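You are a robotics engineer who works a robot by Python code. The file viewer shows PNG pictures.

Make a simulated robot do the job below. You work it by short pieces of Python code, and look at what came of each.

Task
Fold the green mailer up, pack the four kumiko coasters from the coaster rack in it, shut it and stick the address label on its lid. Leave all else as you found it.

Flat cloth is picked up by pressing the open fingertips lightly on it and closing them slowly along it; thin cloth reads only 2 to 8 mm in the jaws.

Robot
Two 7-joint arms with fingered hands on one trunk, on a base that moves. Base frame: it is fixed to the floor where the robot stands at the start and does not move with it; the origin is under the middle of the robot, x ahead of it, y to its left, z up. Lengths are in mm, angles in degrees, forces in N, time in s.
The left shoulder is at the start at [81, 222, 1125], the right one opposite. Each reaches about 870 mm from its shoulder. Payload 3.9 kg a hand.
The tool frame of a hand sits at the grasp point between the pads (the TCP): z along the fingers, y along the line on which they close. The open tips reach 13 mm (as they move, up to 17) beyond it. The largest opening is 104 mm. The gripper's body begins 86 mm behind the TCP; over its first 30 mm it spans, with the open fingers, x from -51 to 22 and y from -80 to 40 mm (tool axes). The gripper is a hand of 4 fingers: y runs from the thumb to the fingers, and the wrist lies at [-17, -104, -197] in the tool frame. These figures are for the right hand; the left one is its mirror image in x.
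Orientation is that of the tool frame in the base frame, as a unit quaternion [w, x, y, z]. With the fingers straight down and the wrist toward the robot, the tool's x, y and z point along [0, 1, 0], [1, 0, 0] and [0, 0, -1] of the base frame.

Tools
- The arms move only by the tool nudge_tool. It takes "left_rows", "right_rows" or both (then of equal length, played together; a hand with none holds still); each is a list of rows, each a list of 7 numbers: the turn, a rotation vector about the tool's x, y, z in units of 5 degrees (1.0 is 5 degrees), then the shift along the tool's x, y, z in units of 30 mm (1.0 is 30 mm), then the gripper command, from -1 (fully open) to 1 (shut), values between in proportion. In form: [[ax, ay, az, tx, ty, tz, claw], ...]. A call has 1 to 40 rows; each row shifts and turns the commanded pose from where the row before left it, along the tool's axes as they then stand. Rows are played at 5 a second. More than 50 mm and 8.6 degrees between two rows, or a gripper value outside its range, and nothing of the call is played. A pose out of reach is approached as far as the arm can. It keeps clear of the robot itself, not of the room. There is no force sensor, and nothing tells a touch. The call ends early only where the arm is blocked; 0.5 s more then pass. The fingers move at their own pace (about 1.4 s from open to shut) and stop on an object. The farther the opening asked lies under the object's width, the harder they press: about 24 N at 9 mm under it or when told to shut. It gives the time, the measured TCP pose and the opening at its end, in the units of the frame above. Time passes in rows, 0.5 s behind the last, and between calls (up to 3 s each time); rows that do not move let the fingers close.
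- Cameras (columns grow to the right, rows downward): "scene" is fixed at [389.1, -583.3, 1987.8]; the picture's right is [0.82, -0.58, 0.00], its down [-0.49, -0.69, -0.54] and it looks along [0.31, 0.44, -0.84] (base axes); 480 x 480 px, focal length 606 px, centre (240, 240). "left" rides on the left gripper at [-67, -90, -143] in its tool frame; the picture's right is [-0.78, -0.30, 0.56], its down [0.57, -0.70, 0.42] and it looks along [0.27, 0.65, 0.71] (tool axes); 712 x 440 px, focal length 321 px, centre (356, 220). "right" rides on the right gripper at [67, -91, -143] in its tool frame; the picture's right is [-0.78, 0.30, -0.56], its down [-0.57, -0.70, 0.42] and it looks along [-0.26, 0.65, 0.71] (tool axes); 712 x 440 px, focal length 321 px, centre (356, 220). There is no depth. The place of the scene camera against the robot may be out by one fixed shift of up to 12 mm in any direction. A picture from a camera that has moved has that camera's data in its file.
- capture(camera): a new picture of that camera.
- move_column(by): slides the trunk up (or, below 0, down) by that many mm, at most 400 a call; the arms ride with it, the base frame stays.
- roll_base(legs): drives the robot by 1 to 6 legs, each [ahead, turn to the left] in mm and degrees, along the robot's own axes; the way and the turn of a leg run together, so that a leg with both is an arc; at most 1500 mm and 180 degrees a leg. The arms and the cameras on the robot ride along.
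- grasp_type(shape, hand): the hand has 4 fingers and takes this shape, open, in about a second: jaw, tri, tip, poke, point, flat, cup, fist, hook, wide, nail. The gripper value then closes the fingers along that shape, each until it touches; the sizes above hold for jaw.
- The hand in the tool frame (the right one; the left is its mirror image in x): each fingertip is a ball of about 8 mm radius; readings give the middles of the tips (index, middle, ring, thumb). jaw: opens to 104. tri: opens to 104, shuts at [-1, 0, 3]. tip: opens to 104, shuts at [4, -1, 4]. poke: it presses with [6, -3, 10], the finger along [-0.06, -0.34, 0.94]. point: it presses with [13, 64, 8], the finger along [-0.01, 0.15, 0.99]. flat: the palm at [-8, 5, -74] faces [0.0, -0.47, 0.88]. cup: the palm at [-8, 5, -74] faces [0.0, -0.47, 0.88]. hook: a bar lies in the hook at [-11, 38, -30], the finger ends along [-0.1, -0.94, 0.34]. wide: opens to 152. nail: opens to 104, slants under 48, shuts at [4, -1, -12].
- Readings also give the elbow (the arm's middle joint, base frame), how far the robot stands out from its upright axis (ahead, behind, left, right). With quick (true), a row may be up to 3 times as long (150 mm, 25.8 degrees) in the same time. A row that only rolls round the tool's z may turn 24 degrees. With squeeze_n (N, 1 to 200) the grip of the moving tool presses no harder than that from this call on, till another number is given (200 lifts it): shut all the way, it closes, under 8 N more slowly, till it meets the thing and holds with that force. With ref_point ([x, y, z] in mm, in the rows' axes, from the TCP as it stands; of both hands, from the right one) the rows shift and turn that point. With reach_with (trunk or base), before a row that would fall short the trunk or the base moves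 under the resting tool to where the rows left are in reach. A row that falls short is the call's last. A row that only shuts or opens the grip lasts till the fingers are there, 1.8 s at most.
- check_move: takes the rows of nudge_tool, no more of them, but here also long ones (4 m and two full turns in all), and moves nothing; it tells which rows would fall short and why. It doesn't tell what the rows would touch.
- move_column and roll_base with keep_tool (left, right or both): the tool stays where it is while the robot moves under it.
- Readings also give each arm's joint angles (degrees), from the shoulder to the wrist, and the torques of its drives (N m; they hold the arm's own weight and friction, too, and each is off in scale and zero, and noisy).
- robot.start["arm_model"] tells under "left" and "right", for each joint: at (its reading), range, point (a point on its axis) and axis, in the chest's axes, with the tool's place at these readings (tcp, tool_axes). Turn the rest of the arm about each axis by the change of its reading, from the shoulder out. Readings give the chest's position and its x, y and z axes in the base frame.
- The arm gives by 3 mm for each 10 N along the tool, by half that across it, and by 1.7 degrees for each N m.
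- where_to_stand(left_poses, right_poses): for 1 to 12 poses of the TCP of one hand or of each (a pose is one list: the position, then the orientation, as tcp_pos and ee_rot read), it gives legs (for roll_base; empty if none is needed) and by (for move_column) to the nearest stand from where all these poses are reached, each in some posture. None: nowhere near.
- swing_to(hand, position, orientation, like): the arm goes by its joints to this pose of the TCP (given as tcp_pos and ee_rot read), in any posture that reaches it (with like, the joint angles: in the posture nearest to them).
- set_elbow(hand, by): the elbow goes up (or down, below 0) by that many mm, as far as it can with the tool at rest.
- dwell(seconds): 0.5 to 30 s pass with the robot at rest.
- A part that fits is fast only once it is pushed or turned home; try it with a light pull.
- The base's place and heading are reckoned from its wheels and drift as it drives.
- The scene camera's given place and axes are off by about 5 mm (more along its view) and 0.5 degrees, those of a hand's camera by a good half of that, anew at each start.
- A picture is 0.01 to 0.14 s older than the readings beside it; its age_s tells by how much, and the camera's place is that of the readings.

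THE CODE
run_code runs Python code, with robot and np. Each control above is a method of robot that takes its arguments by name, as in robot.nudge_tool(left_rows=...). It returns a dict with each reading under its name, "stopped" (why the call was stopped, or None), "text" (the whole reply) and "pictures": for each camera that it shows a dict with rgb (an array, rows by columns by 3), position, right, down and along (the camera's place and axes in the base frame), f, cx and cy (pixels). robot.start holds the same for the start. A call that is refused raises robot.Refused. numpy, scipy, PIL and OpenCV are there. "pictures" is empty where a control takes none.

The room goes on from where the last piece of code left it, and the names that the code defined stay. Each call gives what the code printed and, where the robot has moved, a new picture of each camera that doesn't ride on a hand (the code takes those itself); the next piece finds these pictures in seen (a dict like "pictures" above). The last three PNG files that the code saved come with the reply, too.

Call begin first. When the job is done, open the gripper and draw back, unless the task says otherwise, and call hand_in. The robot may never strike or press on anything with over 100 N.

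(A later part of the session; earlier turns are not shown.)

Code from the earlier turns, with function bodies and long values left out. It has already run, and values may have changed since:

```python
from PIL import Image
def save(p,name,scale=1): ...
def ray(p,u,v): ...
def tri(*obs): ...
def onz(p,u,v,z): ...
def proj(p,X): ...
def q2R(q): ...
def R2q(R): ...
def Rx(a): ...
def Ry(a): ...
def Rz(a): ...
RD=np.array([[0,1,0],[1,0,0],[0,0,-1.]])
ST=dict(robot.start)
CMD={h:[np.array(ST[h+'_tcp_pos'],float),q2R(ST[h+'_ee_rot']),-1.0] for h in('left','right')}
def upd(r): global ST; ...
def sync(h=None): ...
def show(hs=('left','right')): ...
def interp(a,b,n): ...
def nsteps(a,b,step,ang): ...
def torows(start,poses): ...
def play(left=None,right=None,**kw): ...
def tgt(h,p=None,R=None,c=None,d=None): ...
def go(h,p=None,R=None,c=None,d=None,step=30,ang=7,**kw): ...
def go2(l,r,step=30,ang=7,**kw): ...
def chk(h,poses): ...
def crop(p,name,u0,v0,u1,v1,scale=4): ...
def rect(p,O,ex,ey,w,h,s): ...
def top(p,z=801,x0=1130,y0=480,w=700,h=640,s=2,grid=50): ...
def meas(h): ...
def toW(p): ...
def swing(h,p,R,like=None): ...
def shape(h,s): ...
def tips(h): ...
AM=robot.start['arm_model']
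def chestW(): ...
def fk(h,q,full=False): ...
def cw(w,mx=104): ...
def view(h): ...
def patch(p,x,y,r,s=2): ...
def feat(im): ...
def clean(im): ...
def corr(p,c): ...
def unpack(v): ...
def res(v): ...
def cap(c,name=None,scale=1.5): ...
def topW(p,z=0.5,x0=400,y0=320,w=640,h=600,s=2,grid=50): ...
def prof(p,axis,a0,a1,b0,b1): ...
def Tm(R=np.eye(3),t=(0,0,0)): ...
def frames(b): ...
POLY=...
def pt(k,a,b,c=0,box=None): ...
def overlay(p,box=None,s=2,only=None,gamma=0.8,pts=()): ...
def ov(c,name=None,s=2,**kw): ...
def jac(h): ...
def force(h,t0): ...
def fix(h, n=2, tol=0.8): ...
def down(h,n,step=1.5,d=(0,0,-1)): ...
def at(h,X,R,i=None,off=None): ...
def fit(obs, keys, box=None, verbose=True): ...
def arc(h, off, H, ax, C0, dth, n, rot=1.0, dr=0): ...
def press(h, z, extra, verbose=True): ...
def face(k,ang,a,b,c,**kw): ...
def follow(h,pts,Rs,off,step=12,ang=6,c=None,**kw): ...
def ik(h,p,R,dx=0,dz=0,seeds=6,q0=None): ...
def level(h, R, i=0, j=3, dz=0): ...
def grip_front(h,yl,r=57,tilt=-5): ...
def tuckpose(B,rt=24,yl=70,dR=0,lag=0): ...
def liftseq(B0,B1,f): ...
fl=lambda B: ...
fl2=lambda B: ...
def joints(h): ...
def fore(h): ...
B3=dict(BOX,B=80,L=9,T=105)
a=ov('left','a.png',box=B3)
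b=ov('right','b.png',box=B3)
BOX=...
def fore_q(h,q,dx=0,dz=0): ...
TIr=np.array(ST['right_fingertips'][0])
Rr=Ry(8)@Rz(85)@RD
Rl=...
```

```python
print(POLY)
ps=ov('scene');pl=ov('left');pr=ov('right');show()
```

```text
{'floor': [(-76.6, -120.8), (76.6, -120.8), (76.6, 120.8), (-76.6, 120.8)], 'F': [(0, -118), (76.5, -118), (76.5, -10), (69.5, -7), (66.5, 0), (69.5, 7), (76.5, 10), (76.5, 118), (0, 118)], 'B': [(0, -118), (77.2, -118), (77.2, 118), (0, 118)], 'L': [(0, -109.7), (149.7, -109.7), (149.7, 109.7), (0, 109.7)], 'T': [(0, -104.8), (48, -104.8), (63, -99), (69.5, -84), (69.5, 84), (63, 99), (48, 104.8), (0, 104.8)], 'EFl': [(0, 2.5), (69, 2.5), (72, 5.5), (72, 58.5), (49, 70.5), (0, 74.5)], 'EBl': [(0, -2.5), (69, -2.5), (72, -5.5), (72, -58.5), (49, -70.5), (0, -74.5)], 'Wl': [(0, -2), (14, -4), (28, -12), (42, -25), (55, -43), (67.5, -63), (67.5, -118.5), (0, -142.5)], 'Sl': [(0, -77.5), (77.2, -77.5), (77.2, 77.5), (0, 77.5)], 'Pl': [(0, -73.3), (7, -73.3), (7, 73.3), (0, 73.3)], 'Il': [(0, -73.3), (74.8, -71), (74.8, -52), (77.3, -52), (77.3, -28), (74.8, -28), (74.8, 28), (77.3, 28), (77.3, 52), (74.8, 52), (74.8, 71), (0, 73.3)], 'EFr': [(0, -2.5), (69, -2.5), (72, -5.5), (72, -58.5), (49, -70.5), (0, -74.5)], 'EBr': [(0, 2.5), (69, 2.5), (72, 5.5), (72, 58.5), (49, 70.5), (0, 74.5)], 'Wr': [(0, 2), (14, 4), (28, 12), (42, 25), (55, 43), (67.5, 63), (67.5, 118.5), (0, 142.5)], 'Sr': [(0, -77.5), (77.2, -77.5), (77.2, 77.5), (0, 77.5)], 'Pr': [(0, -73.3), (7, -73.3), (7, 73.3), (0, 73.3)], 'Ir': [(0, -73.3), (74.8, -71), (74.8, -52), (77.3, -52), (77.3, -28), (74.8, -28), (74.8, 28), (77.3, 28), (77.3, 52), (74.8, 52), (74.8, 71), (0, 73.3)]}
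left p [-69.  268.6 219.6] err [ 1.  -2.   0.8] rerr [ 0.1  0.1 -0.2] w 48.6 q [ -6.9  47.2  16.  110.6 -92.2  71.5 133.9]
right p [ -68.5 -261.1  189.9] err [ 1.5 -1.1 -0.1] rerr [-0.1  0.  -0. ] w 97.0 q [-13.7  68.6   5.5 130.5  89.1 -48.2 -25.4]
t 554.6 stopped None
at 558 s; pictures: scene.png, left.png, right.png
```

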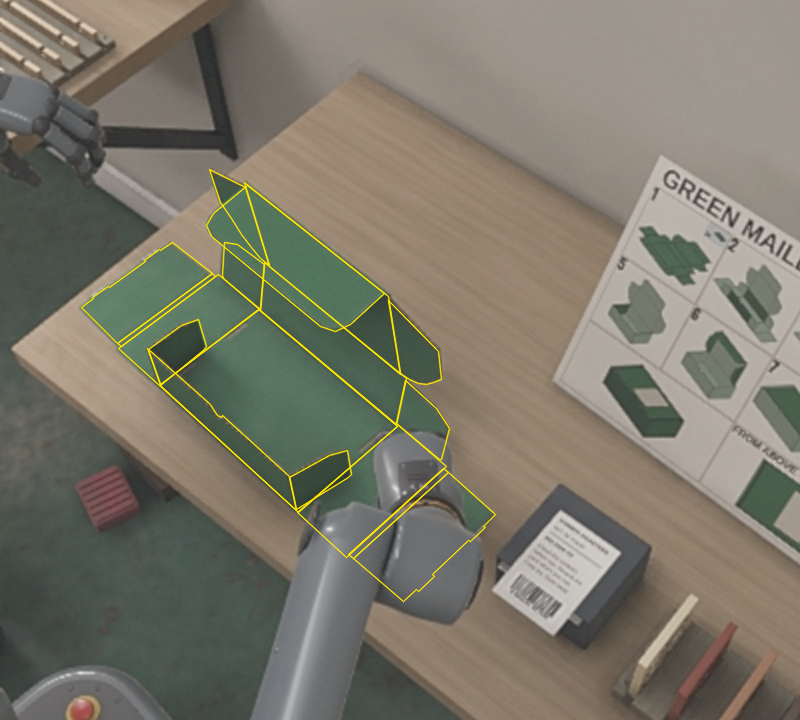

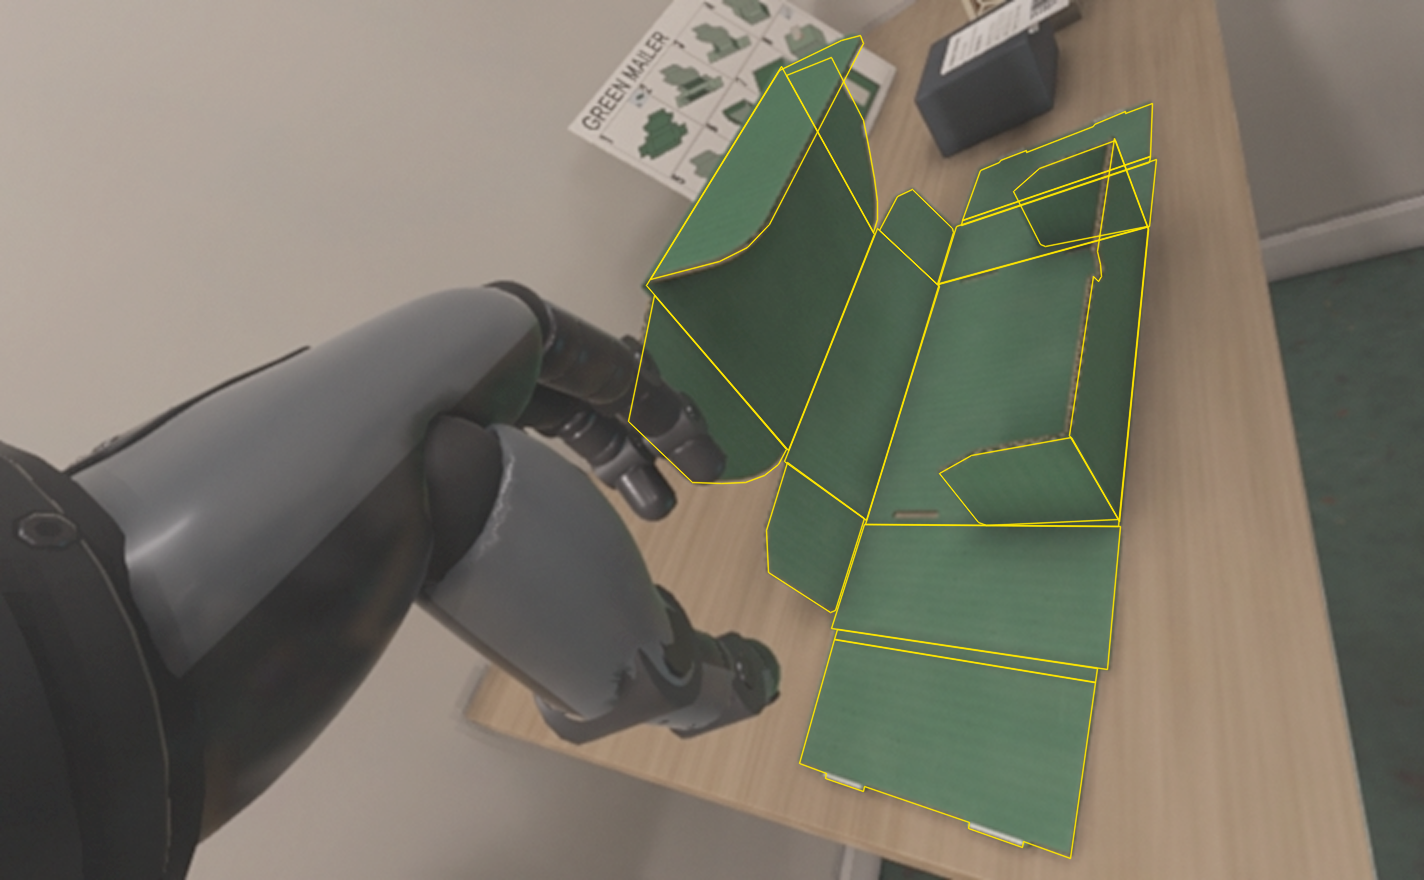

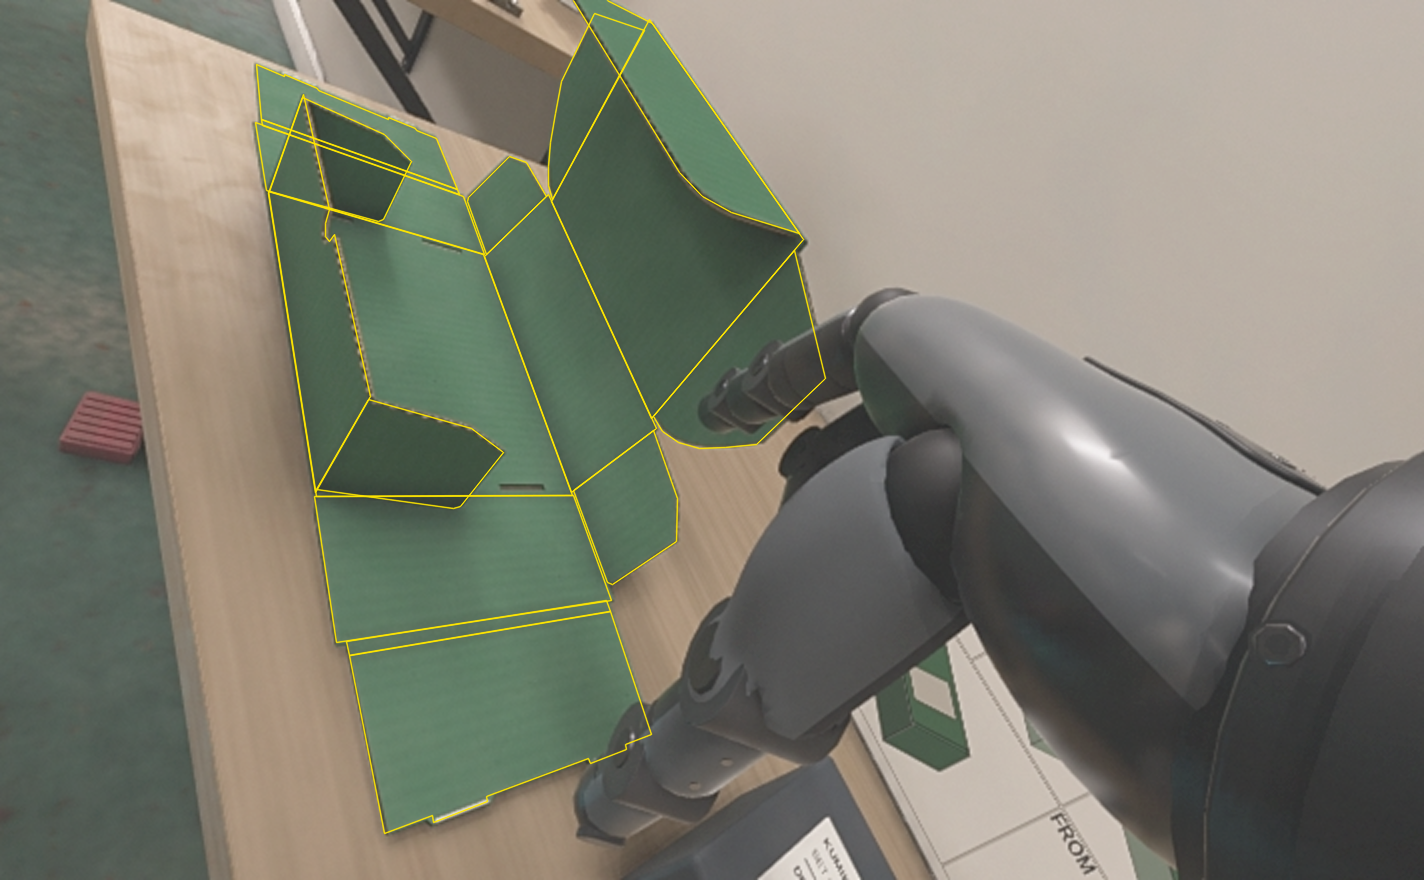

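```python
print(np.array(AM['left']['range']))
def fkW(h,q):
    P,Q=fk(h,q);cp,cR=chestW();return cp+cR@P,cR@Q
for q in [[-7,47,16,111,-92,71,134],[-7,47,16,111,-92,35,134],[-7,47,16,111,-92,0,134],[-7,47,16,111,0,0,42],[-7,47,16,111,88,0,-46],[-7,47,16,111,88,-35,-46],[-7,47,16,111,88,-71,-46]]:
    p,R=fkW('left',q);print(q,p,'z',R[:,2].round(2),'y',R[:,1].round(2),fore_q('left',q))
for yaw in (0,-20,-40):
    print(yaw,ik('left',[-25,245,10],Rz(yaw)@Ry(-5)@RD,q0=[0,35,-10,125,40,-65,-10],seeds=2), ik('left',[-25,245,10],Rz(yaw)@Ry(-5)@RD,dz=-100,q0=[0,35,-10,125,40,-65,-10],seeds=2))
```

```text
[[ -66.  170.]
 [ -23.  147.]
 [-147.  147.]
 [   2.  144.]
 [-164.  164.]
 [-115.  115.]
 [-172.  172.]]
[-7, 47, 16, 111, -92, 71, 134] [-68.5 266.  221.3] z [ 0.2 -0.2 -1. ] y [ 0.6 -0.7  0.3] (array([-140.1,  442.4,  346.9]), array([-469.4,  440. ,  254. ]))
[-7, 47, 16, 111, -92, 35, 134] [ 32.7 298.5 309. ] z [ 0.7 -0.2 -0.7] y [ 0.6 -0.4  0.7] (array([-140.1,  442.4,  346.9]), array([-469.4,  440. ,  254. ]))
[-7, 47, 16, 111, -92, 0, 134] [ 63.6 369.1 418.6] z [ 0.9  0.  -0.3] y [ 0.3 -0.1  0.9] (array([-140.1,  442.4,  346.9]), array([-469.4,  440. ,  254. ]))
[-7, 47, 16, 111, 0, 0, 42] [ 65.7 457.1 428.4] z [ 0.9  0.  -0.3] y [ 0.3 -0.1  0.9] (array([-140.1,  442.4,  346.9]), array([-469.4,  440. ,  254. ]))
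[-7, 47, 16, 111, 88, 0, -46] [ 93.9 465.4 348.1] z [ 0.9  0.  -0.3] y [ 0.3 -0.1  0.9] (array([-140.1,  442.4,  346.9]), array([-469.4,  440. ,  254. ]))
[-7, 47, 16, 111, 88, -35, -46] [ 63.  394.8 238.5] z [ 0.7 -0.2 -0.7] y [ 0.6 -0.4  0.7] (array([-140.1,  442.4,  346.9]), array([-469.4,  440. ,  254. ]))
[-7, 47, 16, 111, 88, -71, -46] [-38.1 362.3 150.8] z [ 0.2 -0.2 -1. ] y [ 0.6 -0.7  0.3] (array([-140.1,  442.4,  346.9]), array([-469.4,  440. ,  254. ]))
0 (0.0, array([ -9.9,  15.2, -14.1, 111.3,  -0.1, -57.6,  18.9]), 32.7) (0.0, array([ -5.5,  16.6, -11.2, 124.5,   3.8, -74.8,  17.9]), 19.5)
-20 (0.0, array([ -8.1,  25.3, -12.7, 112.1,  24.2, -55.4,  -2. ]), 31.9) (0.0, array([ -4.6,  23.5,  -6.1, 124.5,  26.2, -72.8,  -1.2]), 19.5)
-40 (0.0, array([ -3.7,  34.3, -12. , 109.2,  48.9, -56.8, -24.3]), 34.8) (0.0, array([ -1.4,  34.3,  -4.1, 120.9,  50.1, -71.6, -18.2]), 23.1)
at 558 s; pictures: none, as the robot has not moved
```

```python
print(onz(ps,115/2,(50+80)/2,0),onz(ps,235/2,(0+80)/2,0))
for q in [[-7,47,16,111,-92,20,134],[-7,47,16,111,0,-5,42],[-7,40,5,111,60,-35,-25]]:
    p,R=fkW('left',q)
    try:
        swing('left',p,R,like=q);print(np.array(ST['left_joint angles']),meas('left')[0])
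    except Exception as e:
        print('refused',e);break
show(['left'])
```

```text
[201.4 627.1   0. ] [390.5 590.3   0. ]
[-10.8  61.4   9.1 111.  -75.7   6.4 128.2] [ 56.5 325.6 355. ]
[ -6.2  46.7  19.  102.3 -48.4   4.8  90.8] [ 68.  472.3 414.2]
[ -5.2  40.8   8.5  90.2 -89.8  33.7 120.5] [ 55.5 363.3 147.7]
left p [ 55.5 363.3 147.7] err [0. 0. 0.] rerr [0. 0. 0.] w 48.6 q [ -5.2  40.8   8.5  90.2 -89.8  33.7 120.5]
t 567.9 stopped None
at 568 s; pictures: scene
```

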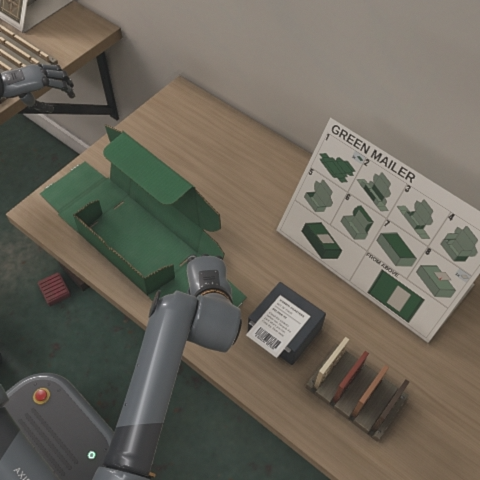

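```python
def qpath(h,qs,n=10,dry=False):
    q0=np.array(ST[h+'_joint angles'],float);out=[]
    p0,R0=fkW(h,q0);pm,Rm=meas(h)
    for q in qs:
        q=np.array(q,float);m=max(2,int(np.ceil(np.abs(q-q0).max()/6)))
        for i in range(1,m+1):
            p,R=fkW(h,q0+(q-q0)*i/m);out.append([p,R,CMD[h][2]])
        q0=q
    if dry:
        for o in out[::3]: print(o[0])
        return out
    seq=[];cur=CMD[h]
    for b in out:
        seq+=interp(cur,b,nsteps(cur,b,40,8));cur=b
    return play(**{h:seq})
qs=[[-7,42,10,108,-80,0,110],[-7,42,10,108,-70,-40,100]]
qpath('left',qs,dry=True)
qpath('left',qs);show(['left'])
```

```text
[ 68.1 363.9 182.4]
[ 82.2 365.2 287.8]
[ 75.1 388.5 368.7]
[ 62.4 451.6 397.6]
[ 32.8 514.6 410.6]
left p [ 36.6 514.5 413.5] err [ 3.8 -0.1  2.9] rerr [ 0.3  0.1 -0.1] w 48.6 q [  12.3   -2.1   41.4  109.9 -121.8    4.2  113.4]
t 573.6 stopped None
at 574 s; pictures: scene
```

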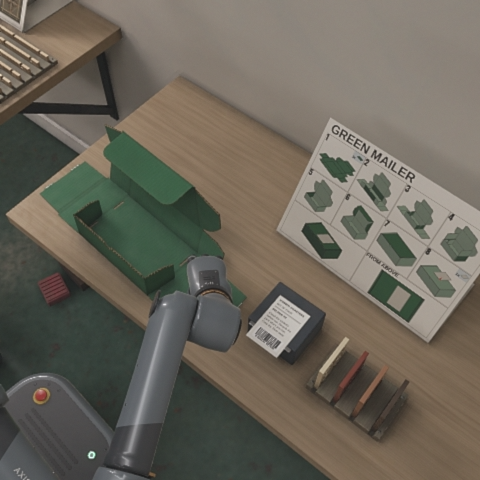

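```python
for yaw,tilt,p in [(40,-35,[0,430,290]),(30,-25,[-30,420,260]),(60,-35,[0,430,290])]:
    R=Rz(yaw)@Ry(tilt)@RD
    e=ik('left',p,R,q0=[0,35,-10,125,0,-65,30],seeds=1);print(e)
    try:
        swing('left',p,R,like=e[1]);show(['left']);
        if ST['left_joint angles'][5]<0: break
    except Exception as ex: print('refused',ex)
```

```text
(0.0, array([ -0.6,  25.1,   1. , 126.6, -25.6, -74.1,  47.1]), 17.4)
left p [  0.2 430.1 289.9] err [0. 0. 0.] rerr [0. 0. 0.] w 48.6 q [ -4.9  55.4  -7.  128.4 -13.4 -79.   73.3]
t 578.6 stopped None
at 579 s; pictures: scene
```

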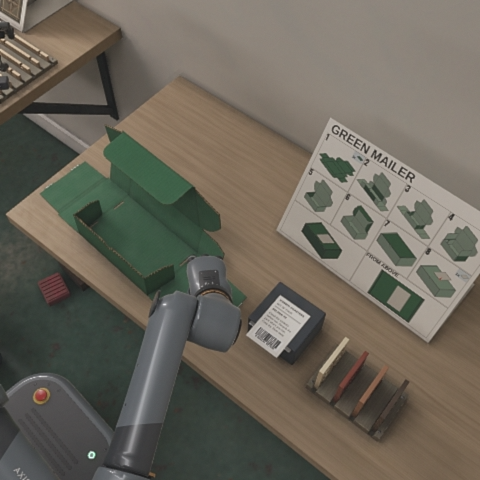

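```python
go('left',p=[-40,300,150],R=Rz(0)@Ry(-5)@RD,c=cw(90),step=40)
r=upd(robot.move_column(by=-100,keep_tool='both'));print(r['stopped']);sync();show()
print(chestW()[0])
Rr=Ry(8)@Rz(85)@RD
path=[[np.array([-20,-290,190.]),Rz(70)@RD],[np.array([110,-290,190.]),Rr],[np.array([115,-160,130.]),Rr],[np.array([115,-98,58.])-Rr@TIr,Rr]]+[[face('B',B,62,-98,-9.5)-Rr@TIr,Rr] for B in (75,90,114)]
for p,R in path: 
    e=ik('right',p,R,seeds=1);print(p,e,fore_q('right',e[1]))
chk('right',path);
```

```text
None
left p [-38.8 301.9 149.3] err [0. 0. 0.] rerr [0. 0. 0.] w 89.1 q [ -4.5  69.4  -0.7 138.7  42.4 -72.1  47.1]
right p [ -68.2 -262.3  190.7] err [0. 0. 0.] rerr [0. 0. 0.] w 97.1 q [-10.7  73.1  18.9 133.2  98.1 -56.9 -17.8]
t 584.8 stopped None
[-537.7    0.5  349.1]
[ -20. -290.  190.] (0.0, array([ 24.7,  71.4,  -6. , 111. , 103.7, -82.6, -35.9]), 32.4) (array([ -76.9, -349.7,  408.3]), array([-363.6, -487.8,  282.7]))
[ 110. -290.  190.] (0.0, array([ 76.5,  53.9, -56. ,  49.9, 119. , -94.7, -67.5]), 20.3) (array([ 130.5, -348.1,  420.2]), array([-206.6, -378.3,  369.7]))
[ 115. -160.  130.] (0.0, array([ 63.1,  38. , -35.4,  61.6,  95.5, -90.9, -53.5]), 24.1) (array([ 121.4, -222.8,  357.7]), array([-194.1, -334.6,  286.8]))
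[ 122.2 -156.2   61. ] (0.0, array([ 63.6,  35.2, -44.1,  52.9,  98.9, -83.5, -61.1]), 31.5) (array([ 136. , -216.2,  290.3]), array([-190. , -319.3,  279.2]))
[  85.6 -148.2   59.9] (0.0, array([ 56.8,  42.7, -44.6,  71. , 100. , -80.1, -53. ]), 34.9) (array([  91.5, -211.3,  287.5]), array([-215.3, -361. ,  265.1]))
[  69.9 -148.5   64.5] (0.0, array([ 60.6,  50. , -54.9,  77.2, 109.1, -73.5, -51.9]), 41.5) (array([  74.8, -212.1,  291.8]), array([-220.7, -384.4,  293.8]))
[  43.9 -149.    63. ] (0.0, array([ 47.4,  46.4, -37.5,  86.1,  95.8, -81.3, -46.4]), 33.7) (array([  43.8, -215.3,  288.6]), array([-246.8, -389.3,  240.5]))
every row is in reach
right fingertips at the last pose, as now bent (base frame): [[721.0, 77.0, 861.0], [756.0, 19.0, 907.0], [776.0, 18.0, 912.0], [744.0, -39.0, 862.0]]
at 587 s; pictures: scene
```

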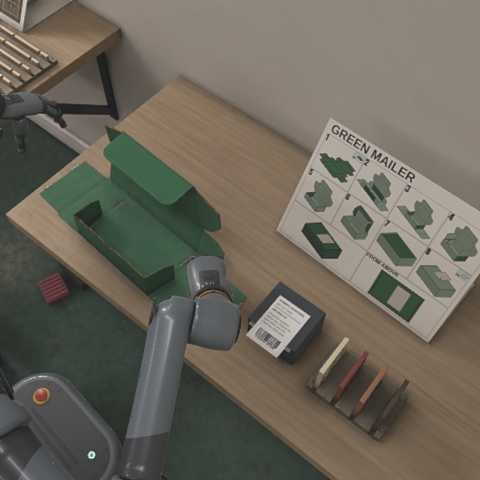

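```python
Rl=level('left',Rz(-15)@RD,1,3)
go('left',p=[-30,245,60],R=Rl,step=35);fix('left');print(tips('left'))
dz=tips('left')[:,2].min()-meas('left')[0][2]
press('left',10-dz,16)
for p,R in path[:4]: go('right',p=p,R=R,step=35)
fix('right');show();print(tips('right'),fore('right'))
ps=ov('scene');pr=ov('right');pl=ov('left')
```

```text
[[ 18.7 219.4  57.3]
 [ 23.6 242.7  57.2]
 [ 28.9 264.9  60. ]
 [-82.1 259.2  56.9]]
left press meas [-29.6 246.3  12.5] F [-0.1  5.9 23.4] tipz [ 9.4 10.1 12.7  8.9]
left p [-28.2 244.8  13.6] err [ 1.4 -0.5 15.5] rerr [ 0.3 -0.7  0.2] w 87.8 q [  2.4  60.9 -25.7 126.4  31.8 -58.3  35.8]
right p [ 122.5 -155.9   61.8] err [0.3 0.3 0.8] rerr [ 0.  -0.1  0.1] w 97.1 q [ 61.9  31.9 -37.1  51.5  92.1 -86.7 -61.3]
t 601.9 stopped None
[[ 115.2  -97.7   58.8]
 [ 139.5 -161.1  105.8]
 [ 158.7 -165.8  110.8]
 [ 117.8 -215.7   61.1]] [ 135.1 -216.4  290.8]
at 604 s; pictures: scene, scene.png, right.png, left.png
```

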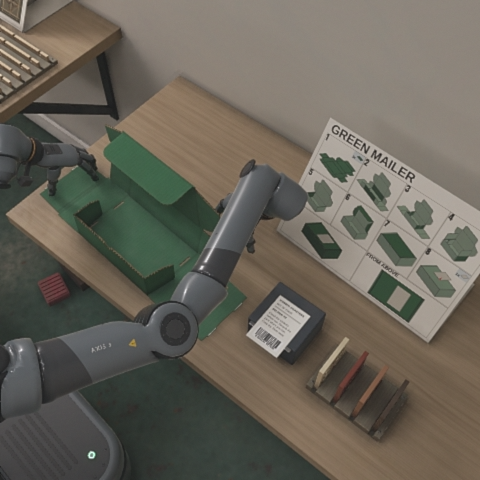

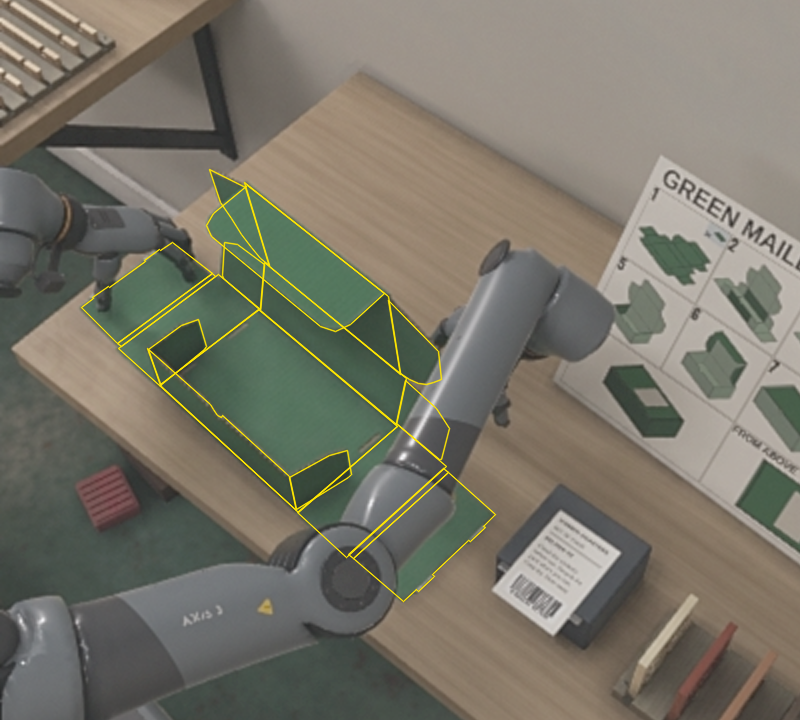

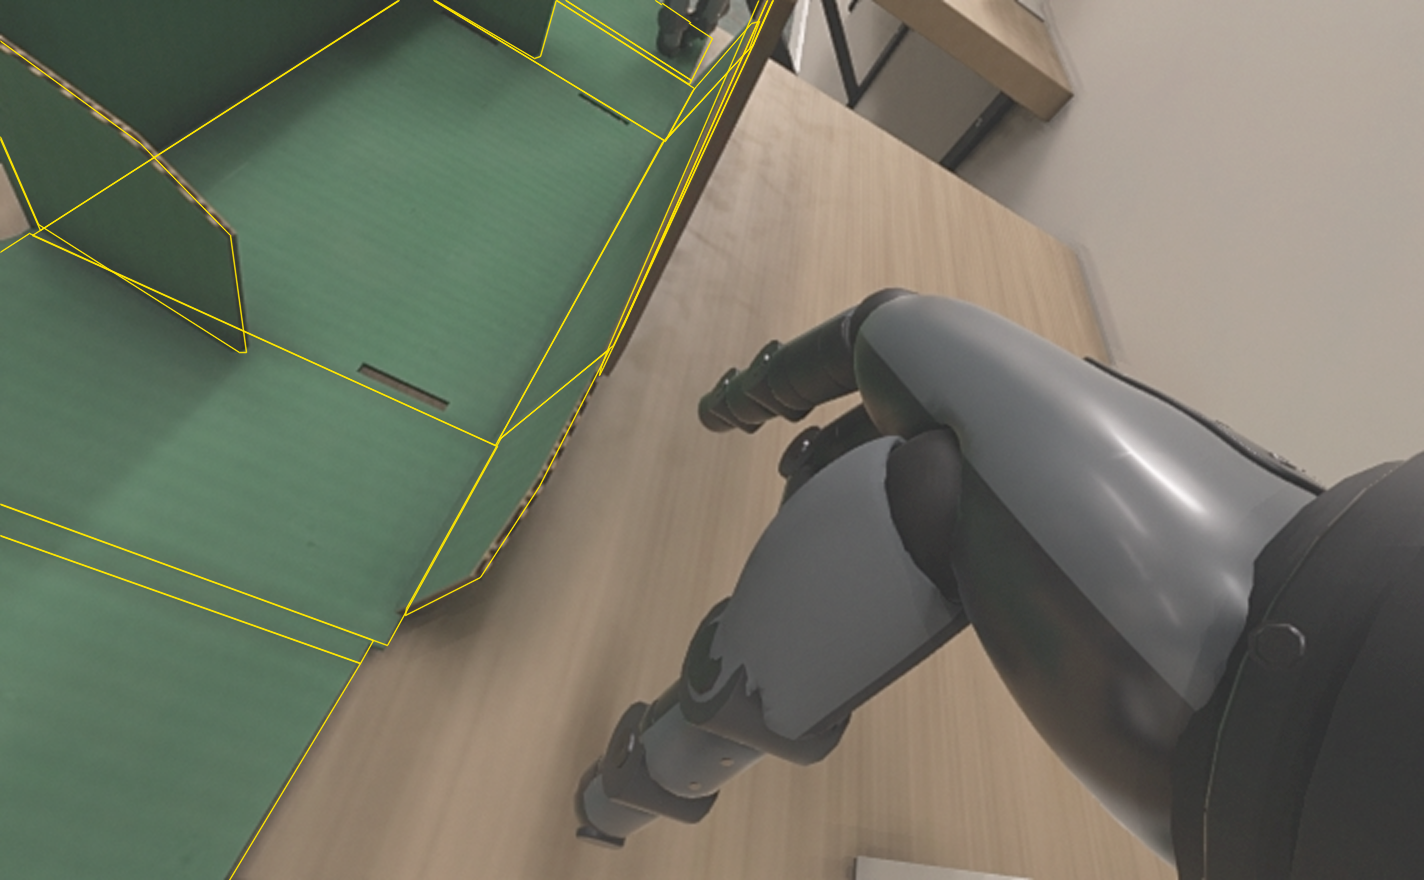

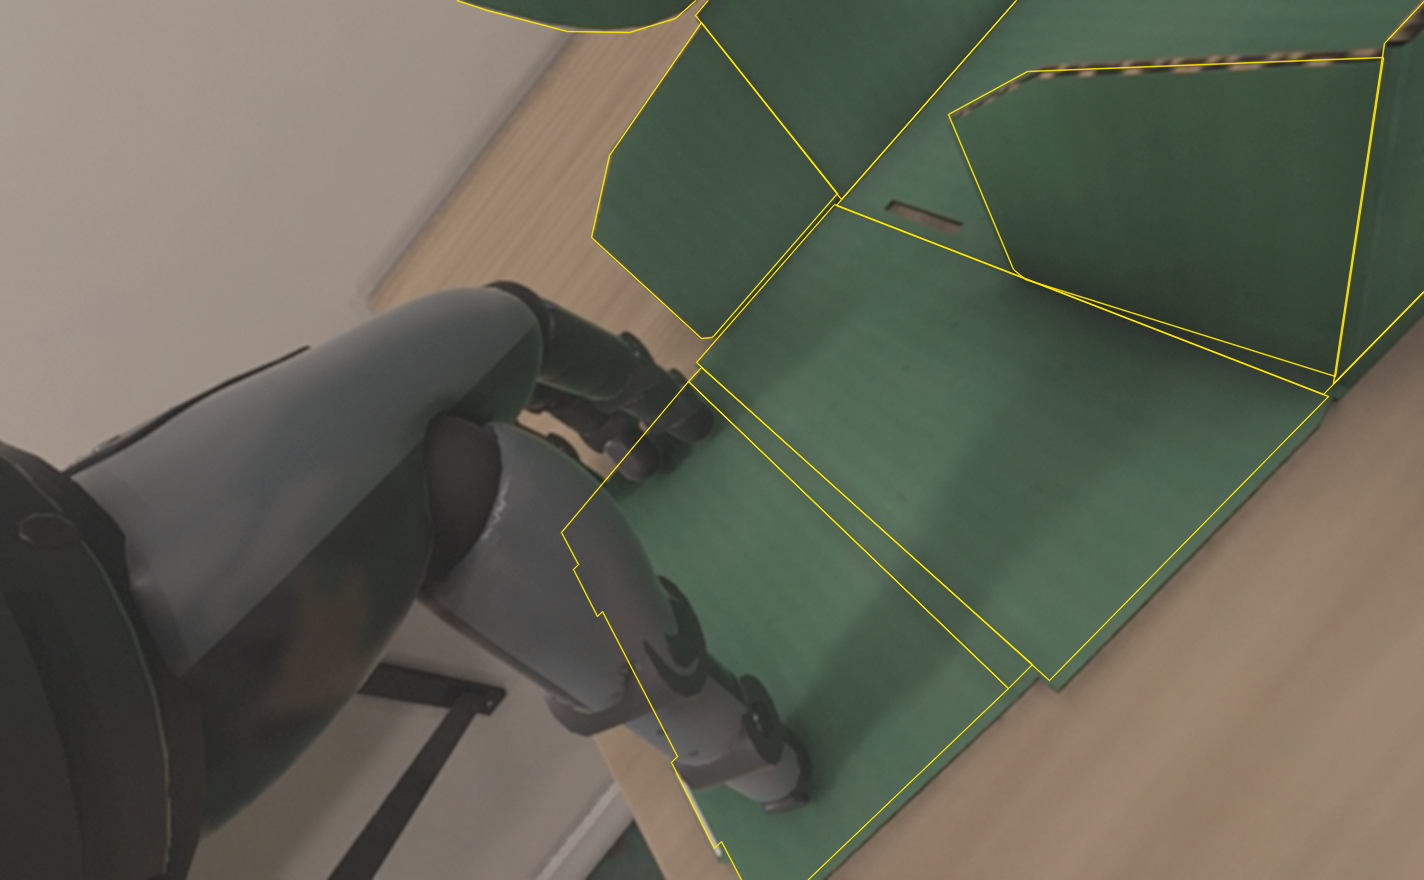

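```python
tq0=np.array(ST['right_joint torques'])
follow('right',[face('B',B,62,-98,-9.5) for B in (70,75,80,86,92,98)],Rr,TIr,step=8)
show(['right']);print(force('right',tq0))
BOX['B']=98
ps=ov('scene');pr=ov('right');pl=ov('left')
```

```text
right p [  63.5 -146.    65. ] err [ 2.3  2.7 -0.2] rerr [-0.1 -0.3 -0.1] w 97.0 q [ 49.9  42.2 -36.2  79.6  93.6 -83.7 -48.4]
t 608.4 stopped None
[3.1 1.2 0.7]
at 610 s; pictures: scene, scene.png, right.png, left.png
```

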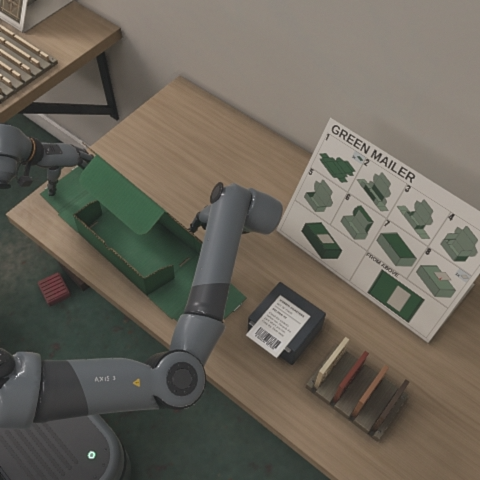

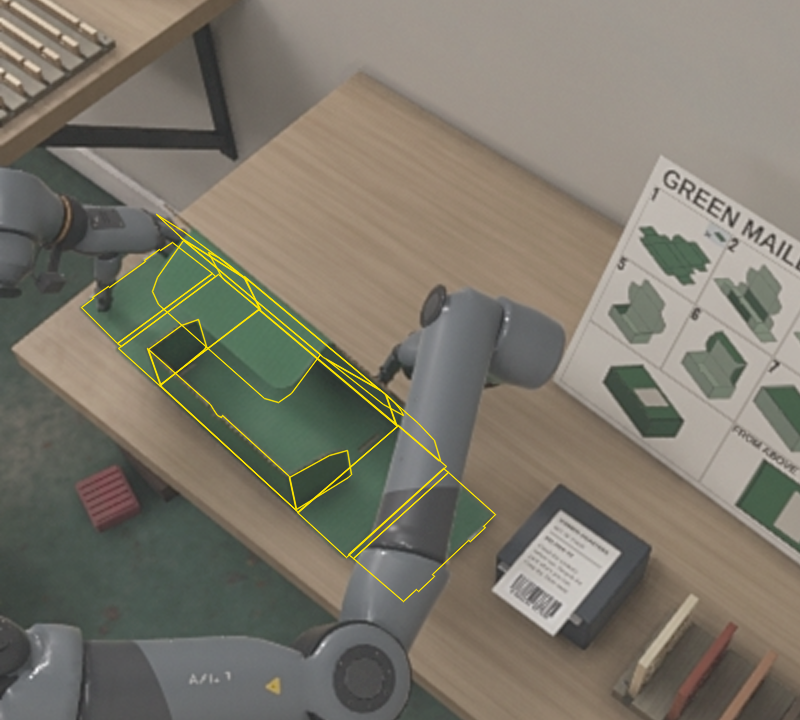

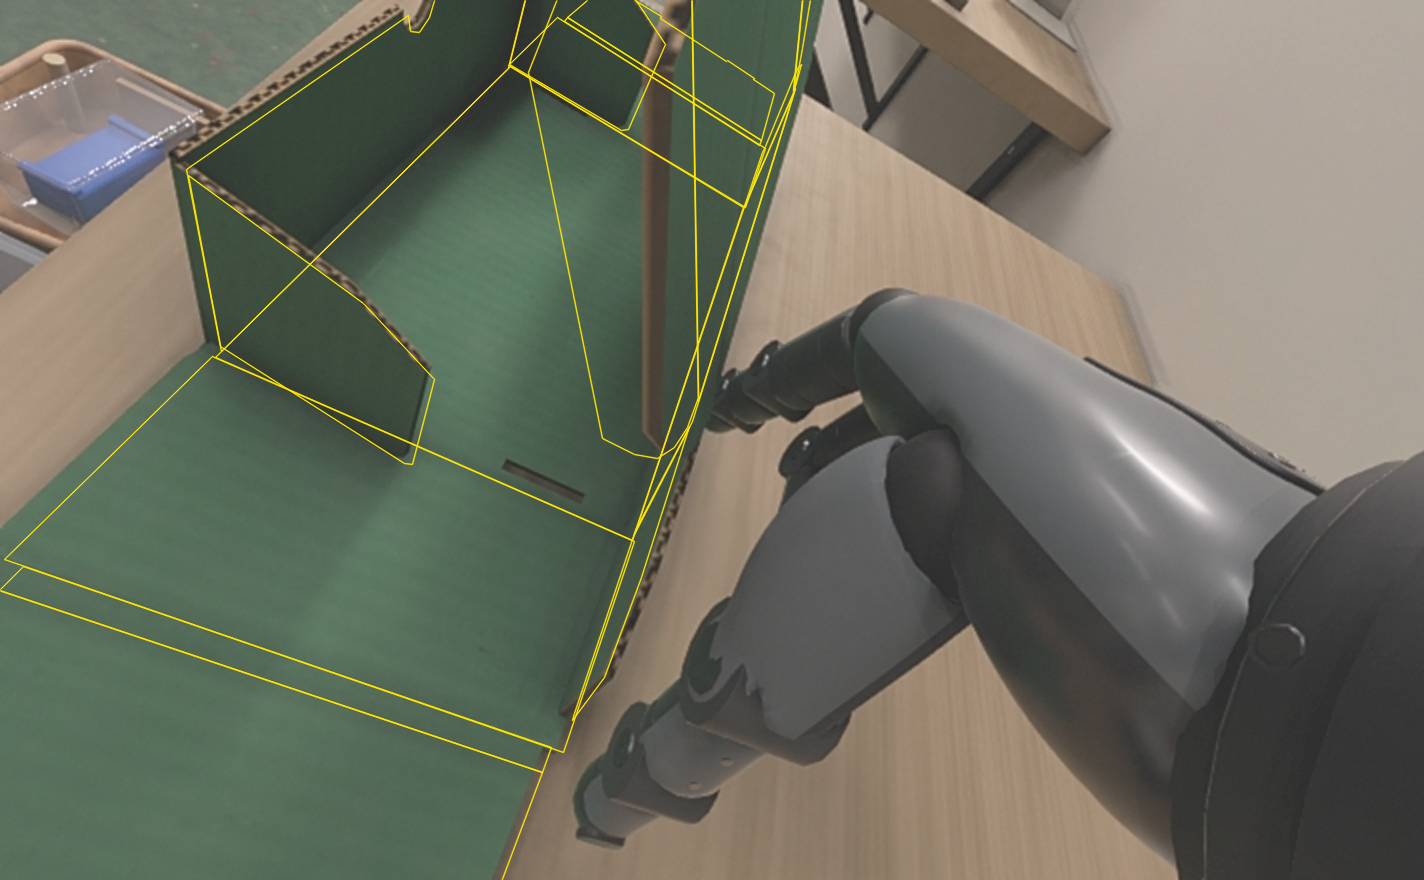

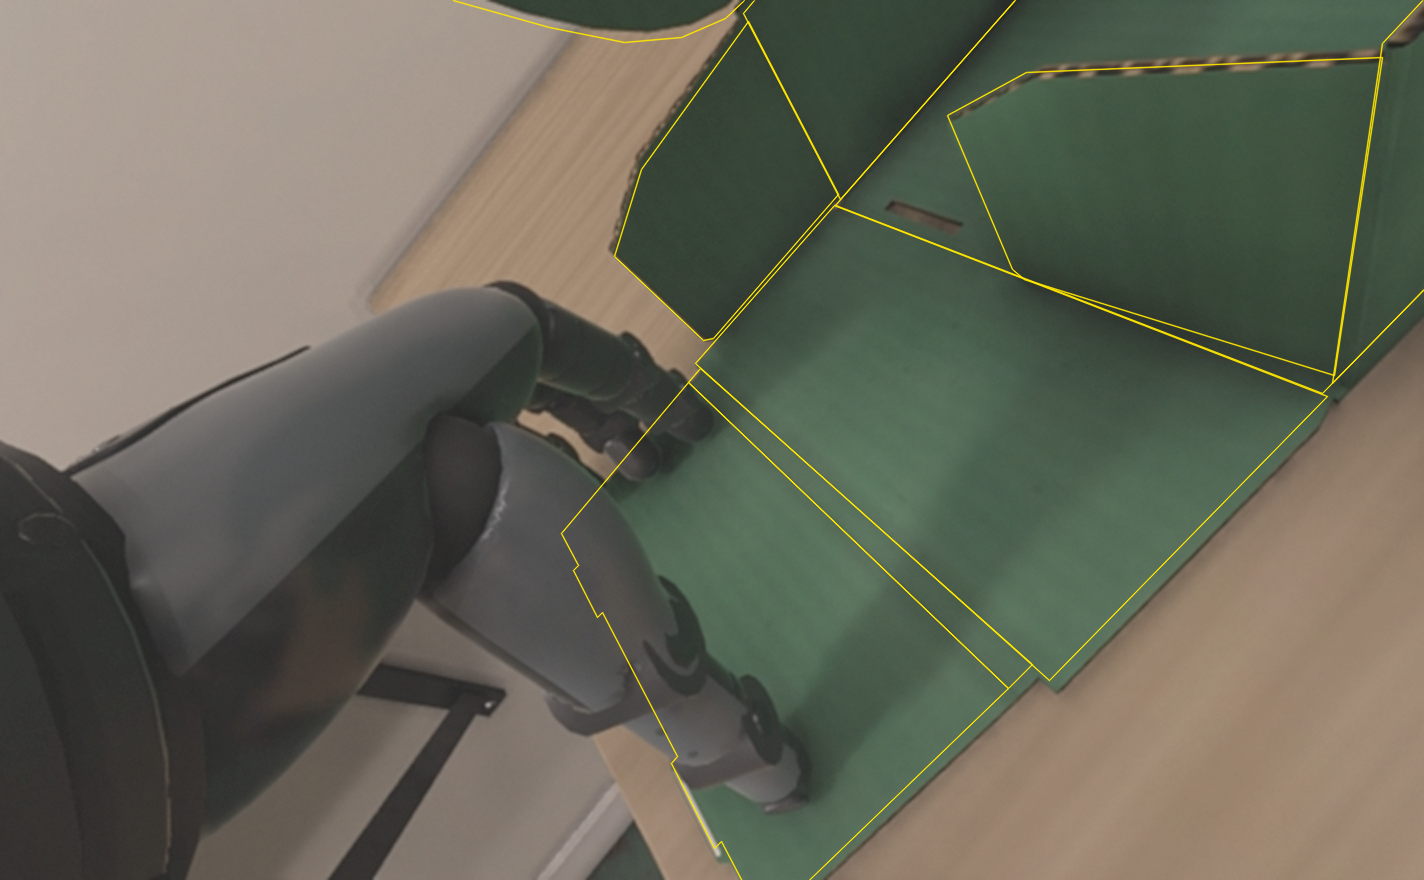

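```python
follow('right',[face('B',B,62,-98,-9.5) for B in (104,109,114)],Rr,TIr,step=8)
show(['right']);print(force('right',tq0))
BOX['B']=110
ps1=ov('scene','s1.png');pr1=ov('right','r1.png')
upd(robot.dwell(seconds=12))
follow('right',[face('B',B,62,-98,-9.5) for B in (104,92,80,70)],Rr,TIr,step=10)
go('right',d=[15,0,0])
BOX['B']=87
ps=ov('scene','s2.png');pr=ov('right','r2.png')
```

```text
right p [  45.3 -148.1   61.9] err [ 1.4  0.9 -1.1] rerr [-0.1 -0.1 -0.2] w 97.1 q [ 46.7  44.6 -35.4  85.4  93.6 -82.9 -46.3]
t 613.3 stopped None
[3.3 0.7 2.5]
at 631 s; pictures: scene, r1.png, s2.png, r2.png
```

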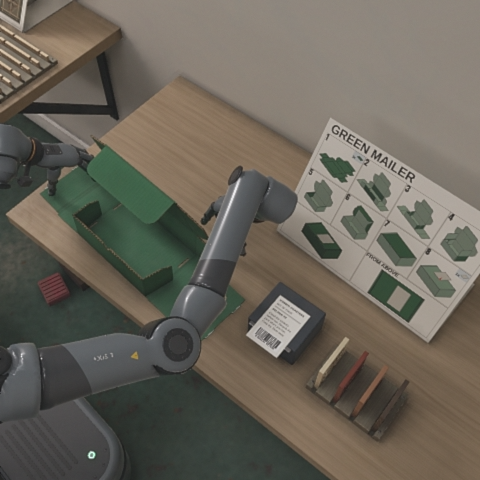

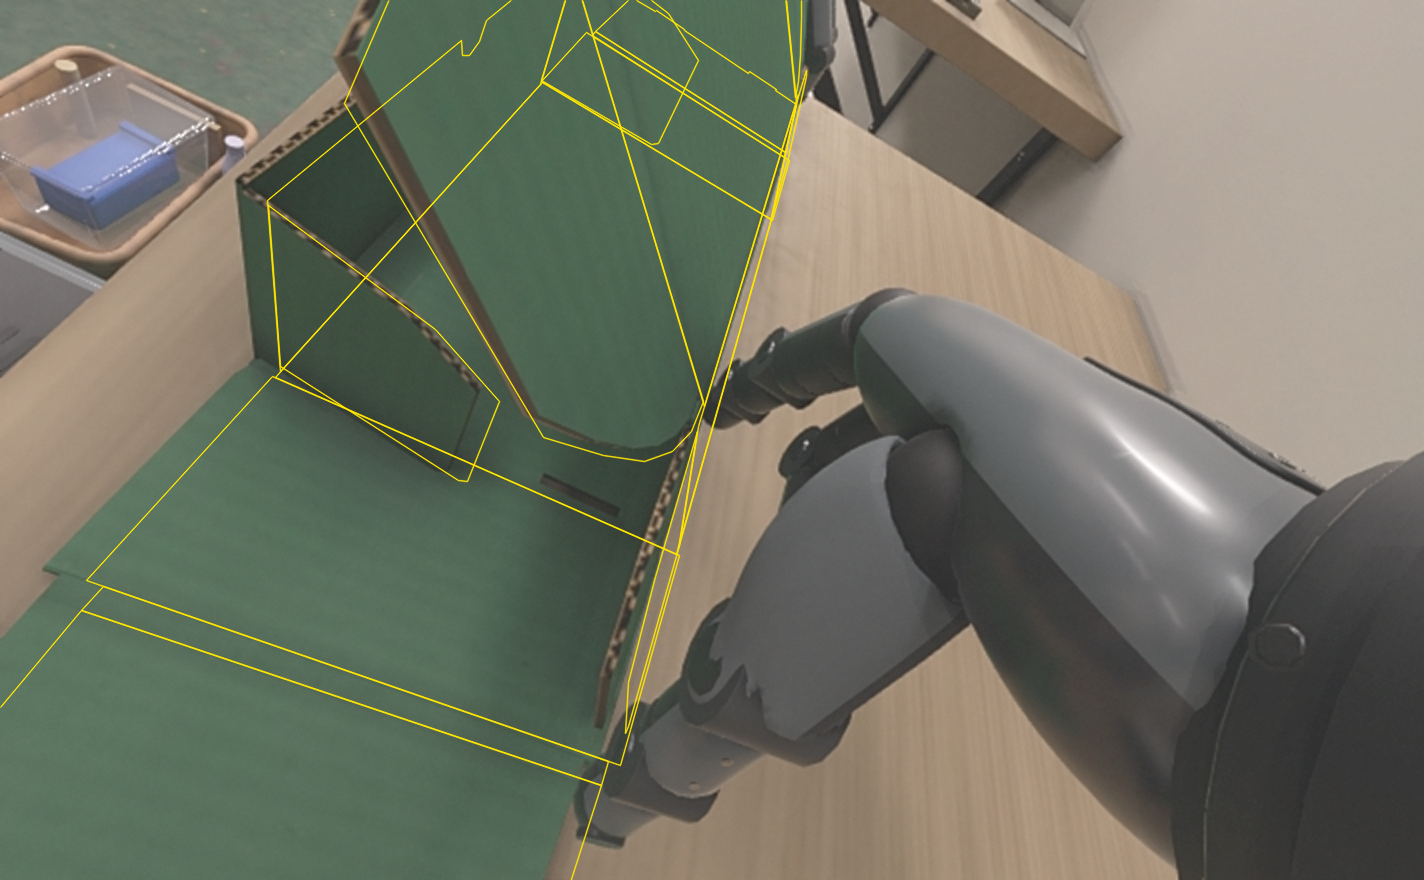

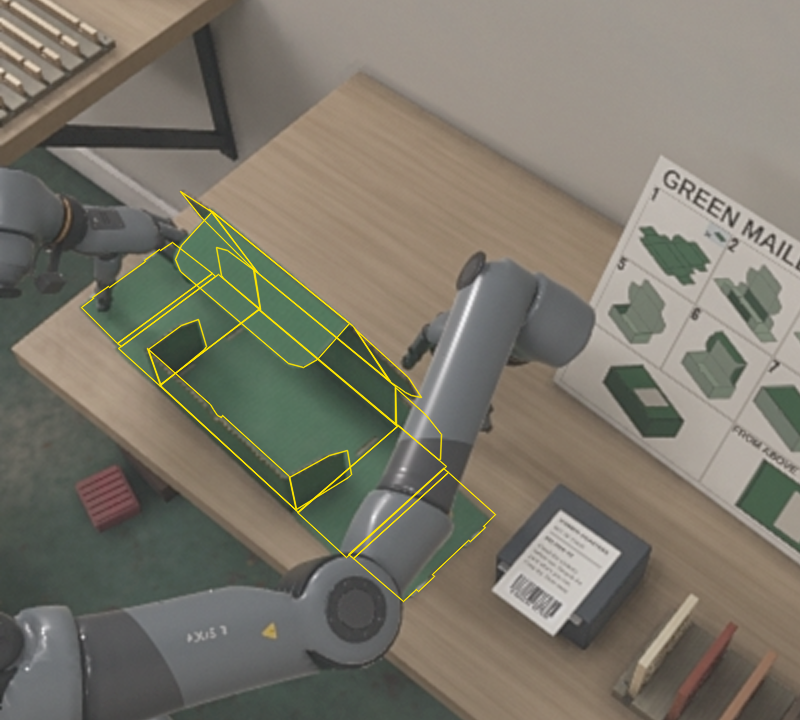

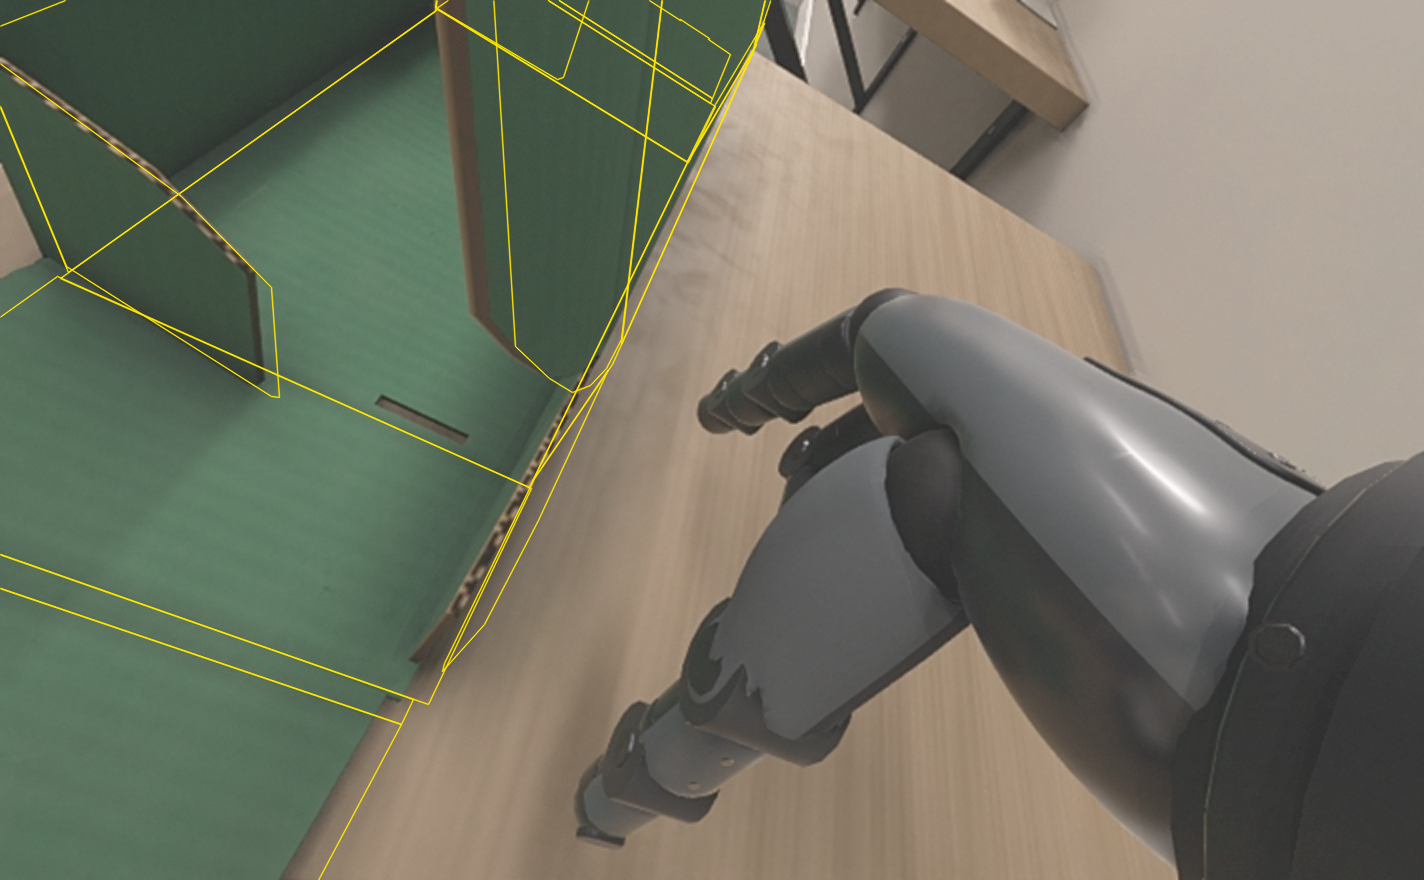

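```python
go('right',p=[115,-230,130],step=35);go('right',p=[90,-290,190],step=35);go('right',p=[-20,-290,190],R=Rz(70)@RD,step=35)
go('right',p=[-60,-250,150],R=Rz(55)@Ry(-20)@RD,step=35)
BOX.update(yaw=-0.3,x=-31)
ps=ov('scene');pr=ov('right');show()
```

```text
left p [-28.2 243.7  13.3] err [ 1.4 -1.6 15.2] rerr [ 0.2 -1.  -0.2] w 89.7 q [  2.3  60.8 -25.9 126.3  31.6 -57.9  35.5]
right p [ -58.9 -246.8  149.6] err [ 1.1  3.2 -0.4] rerr [ 0.2 -0.5 -0.1] w 96.0 q [-10.1  73.   10.3 129.4 103.2 -48.5 -31.1]
t 637.8 stopped None
at 639 s; pictures: scene, scene.png, right.png
```

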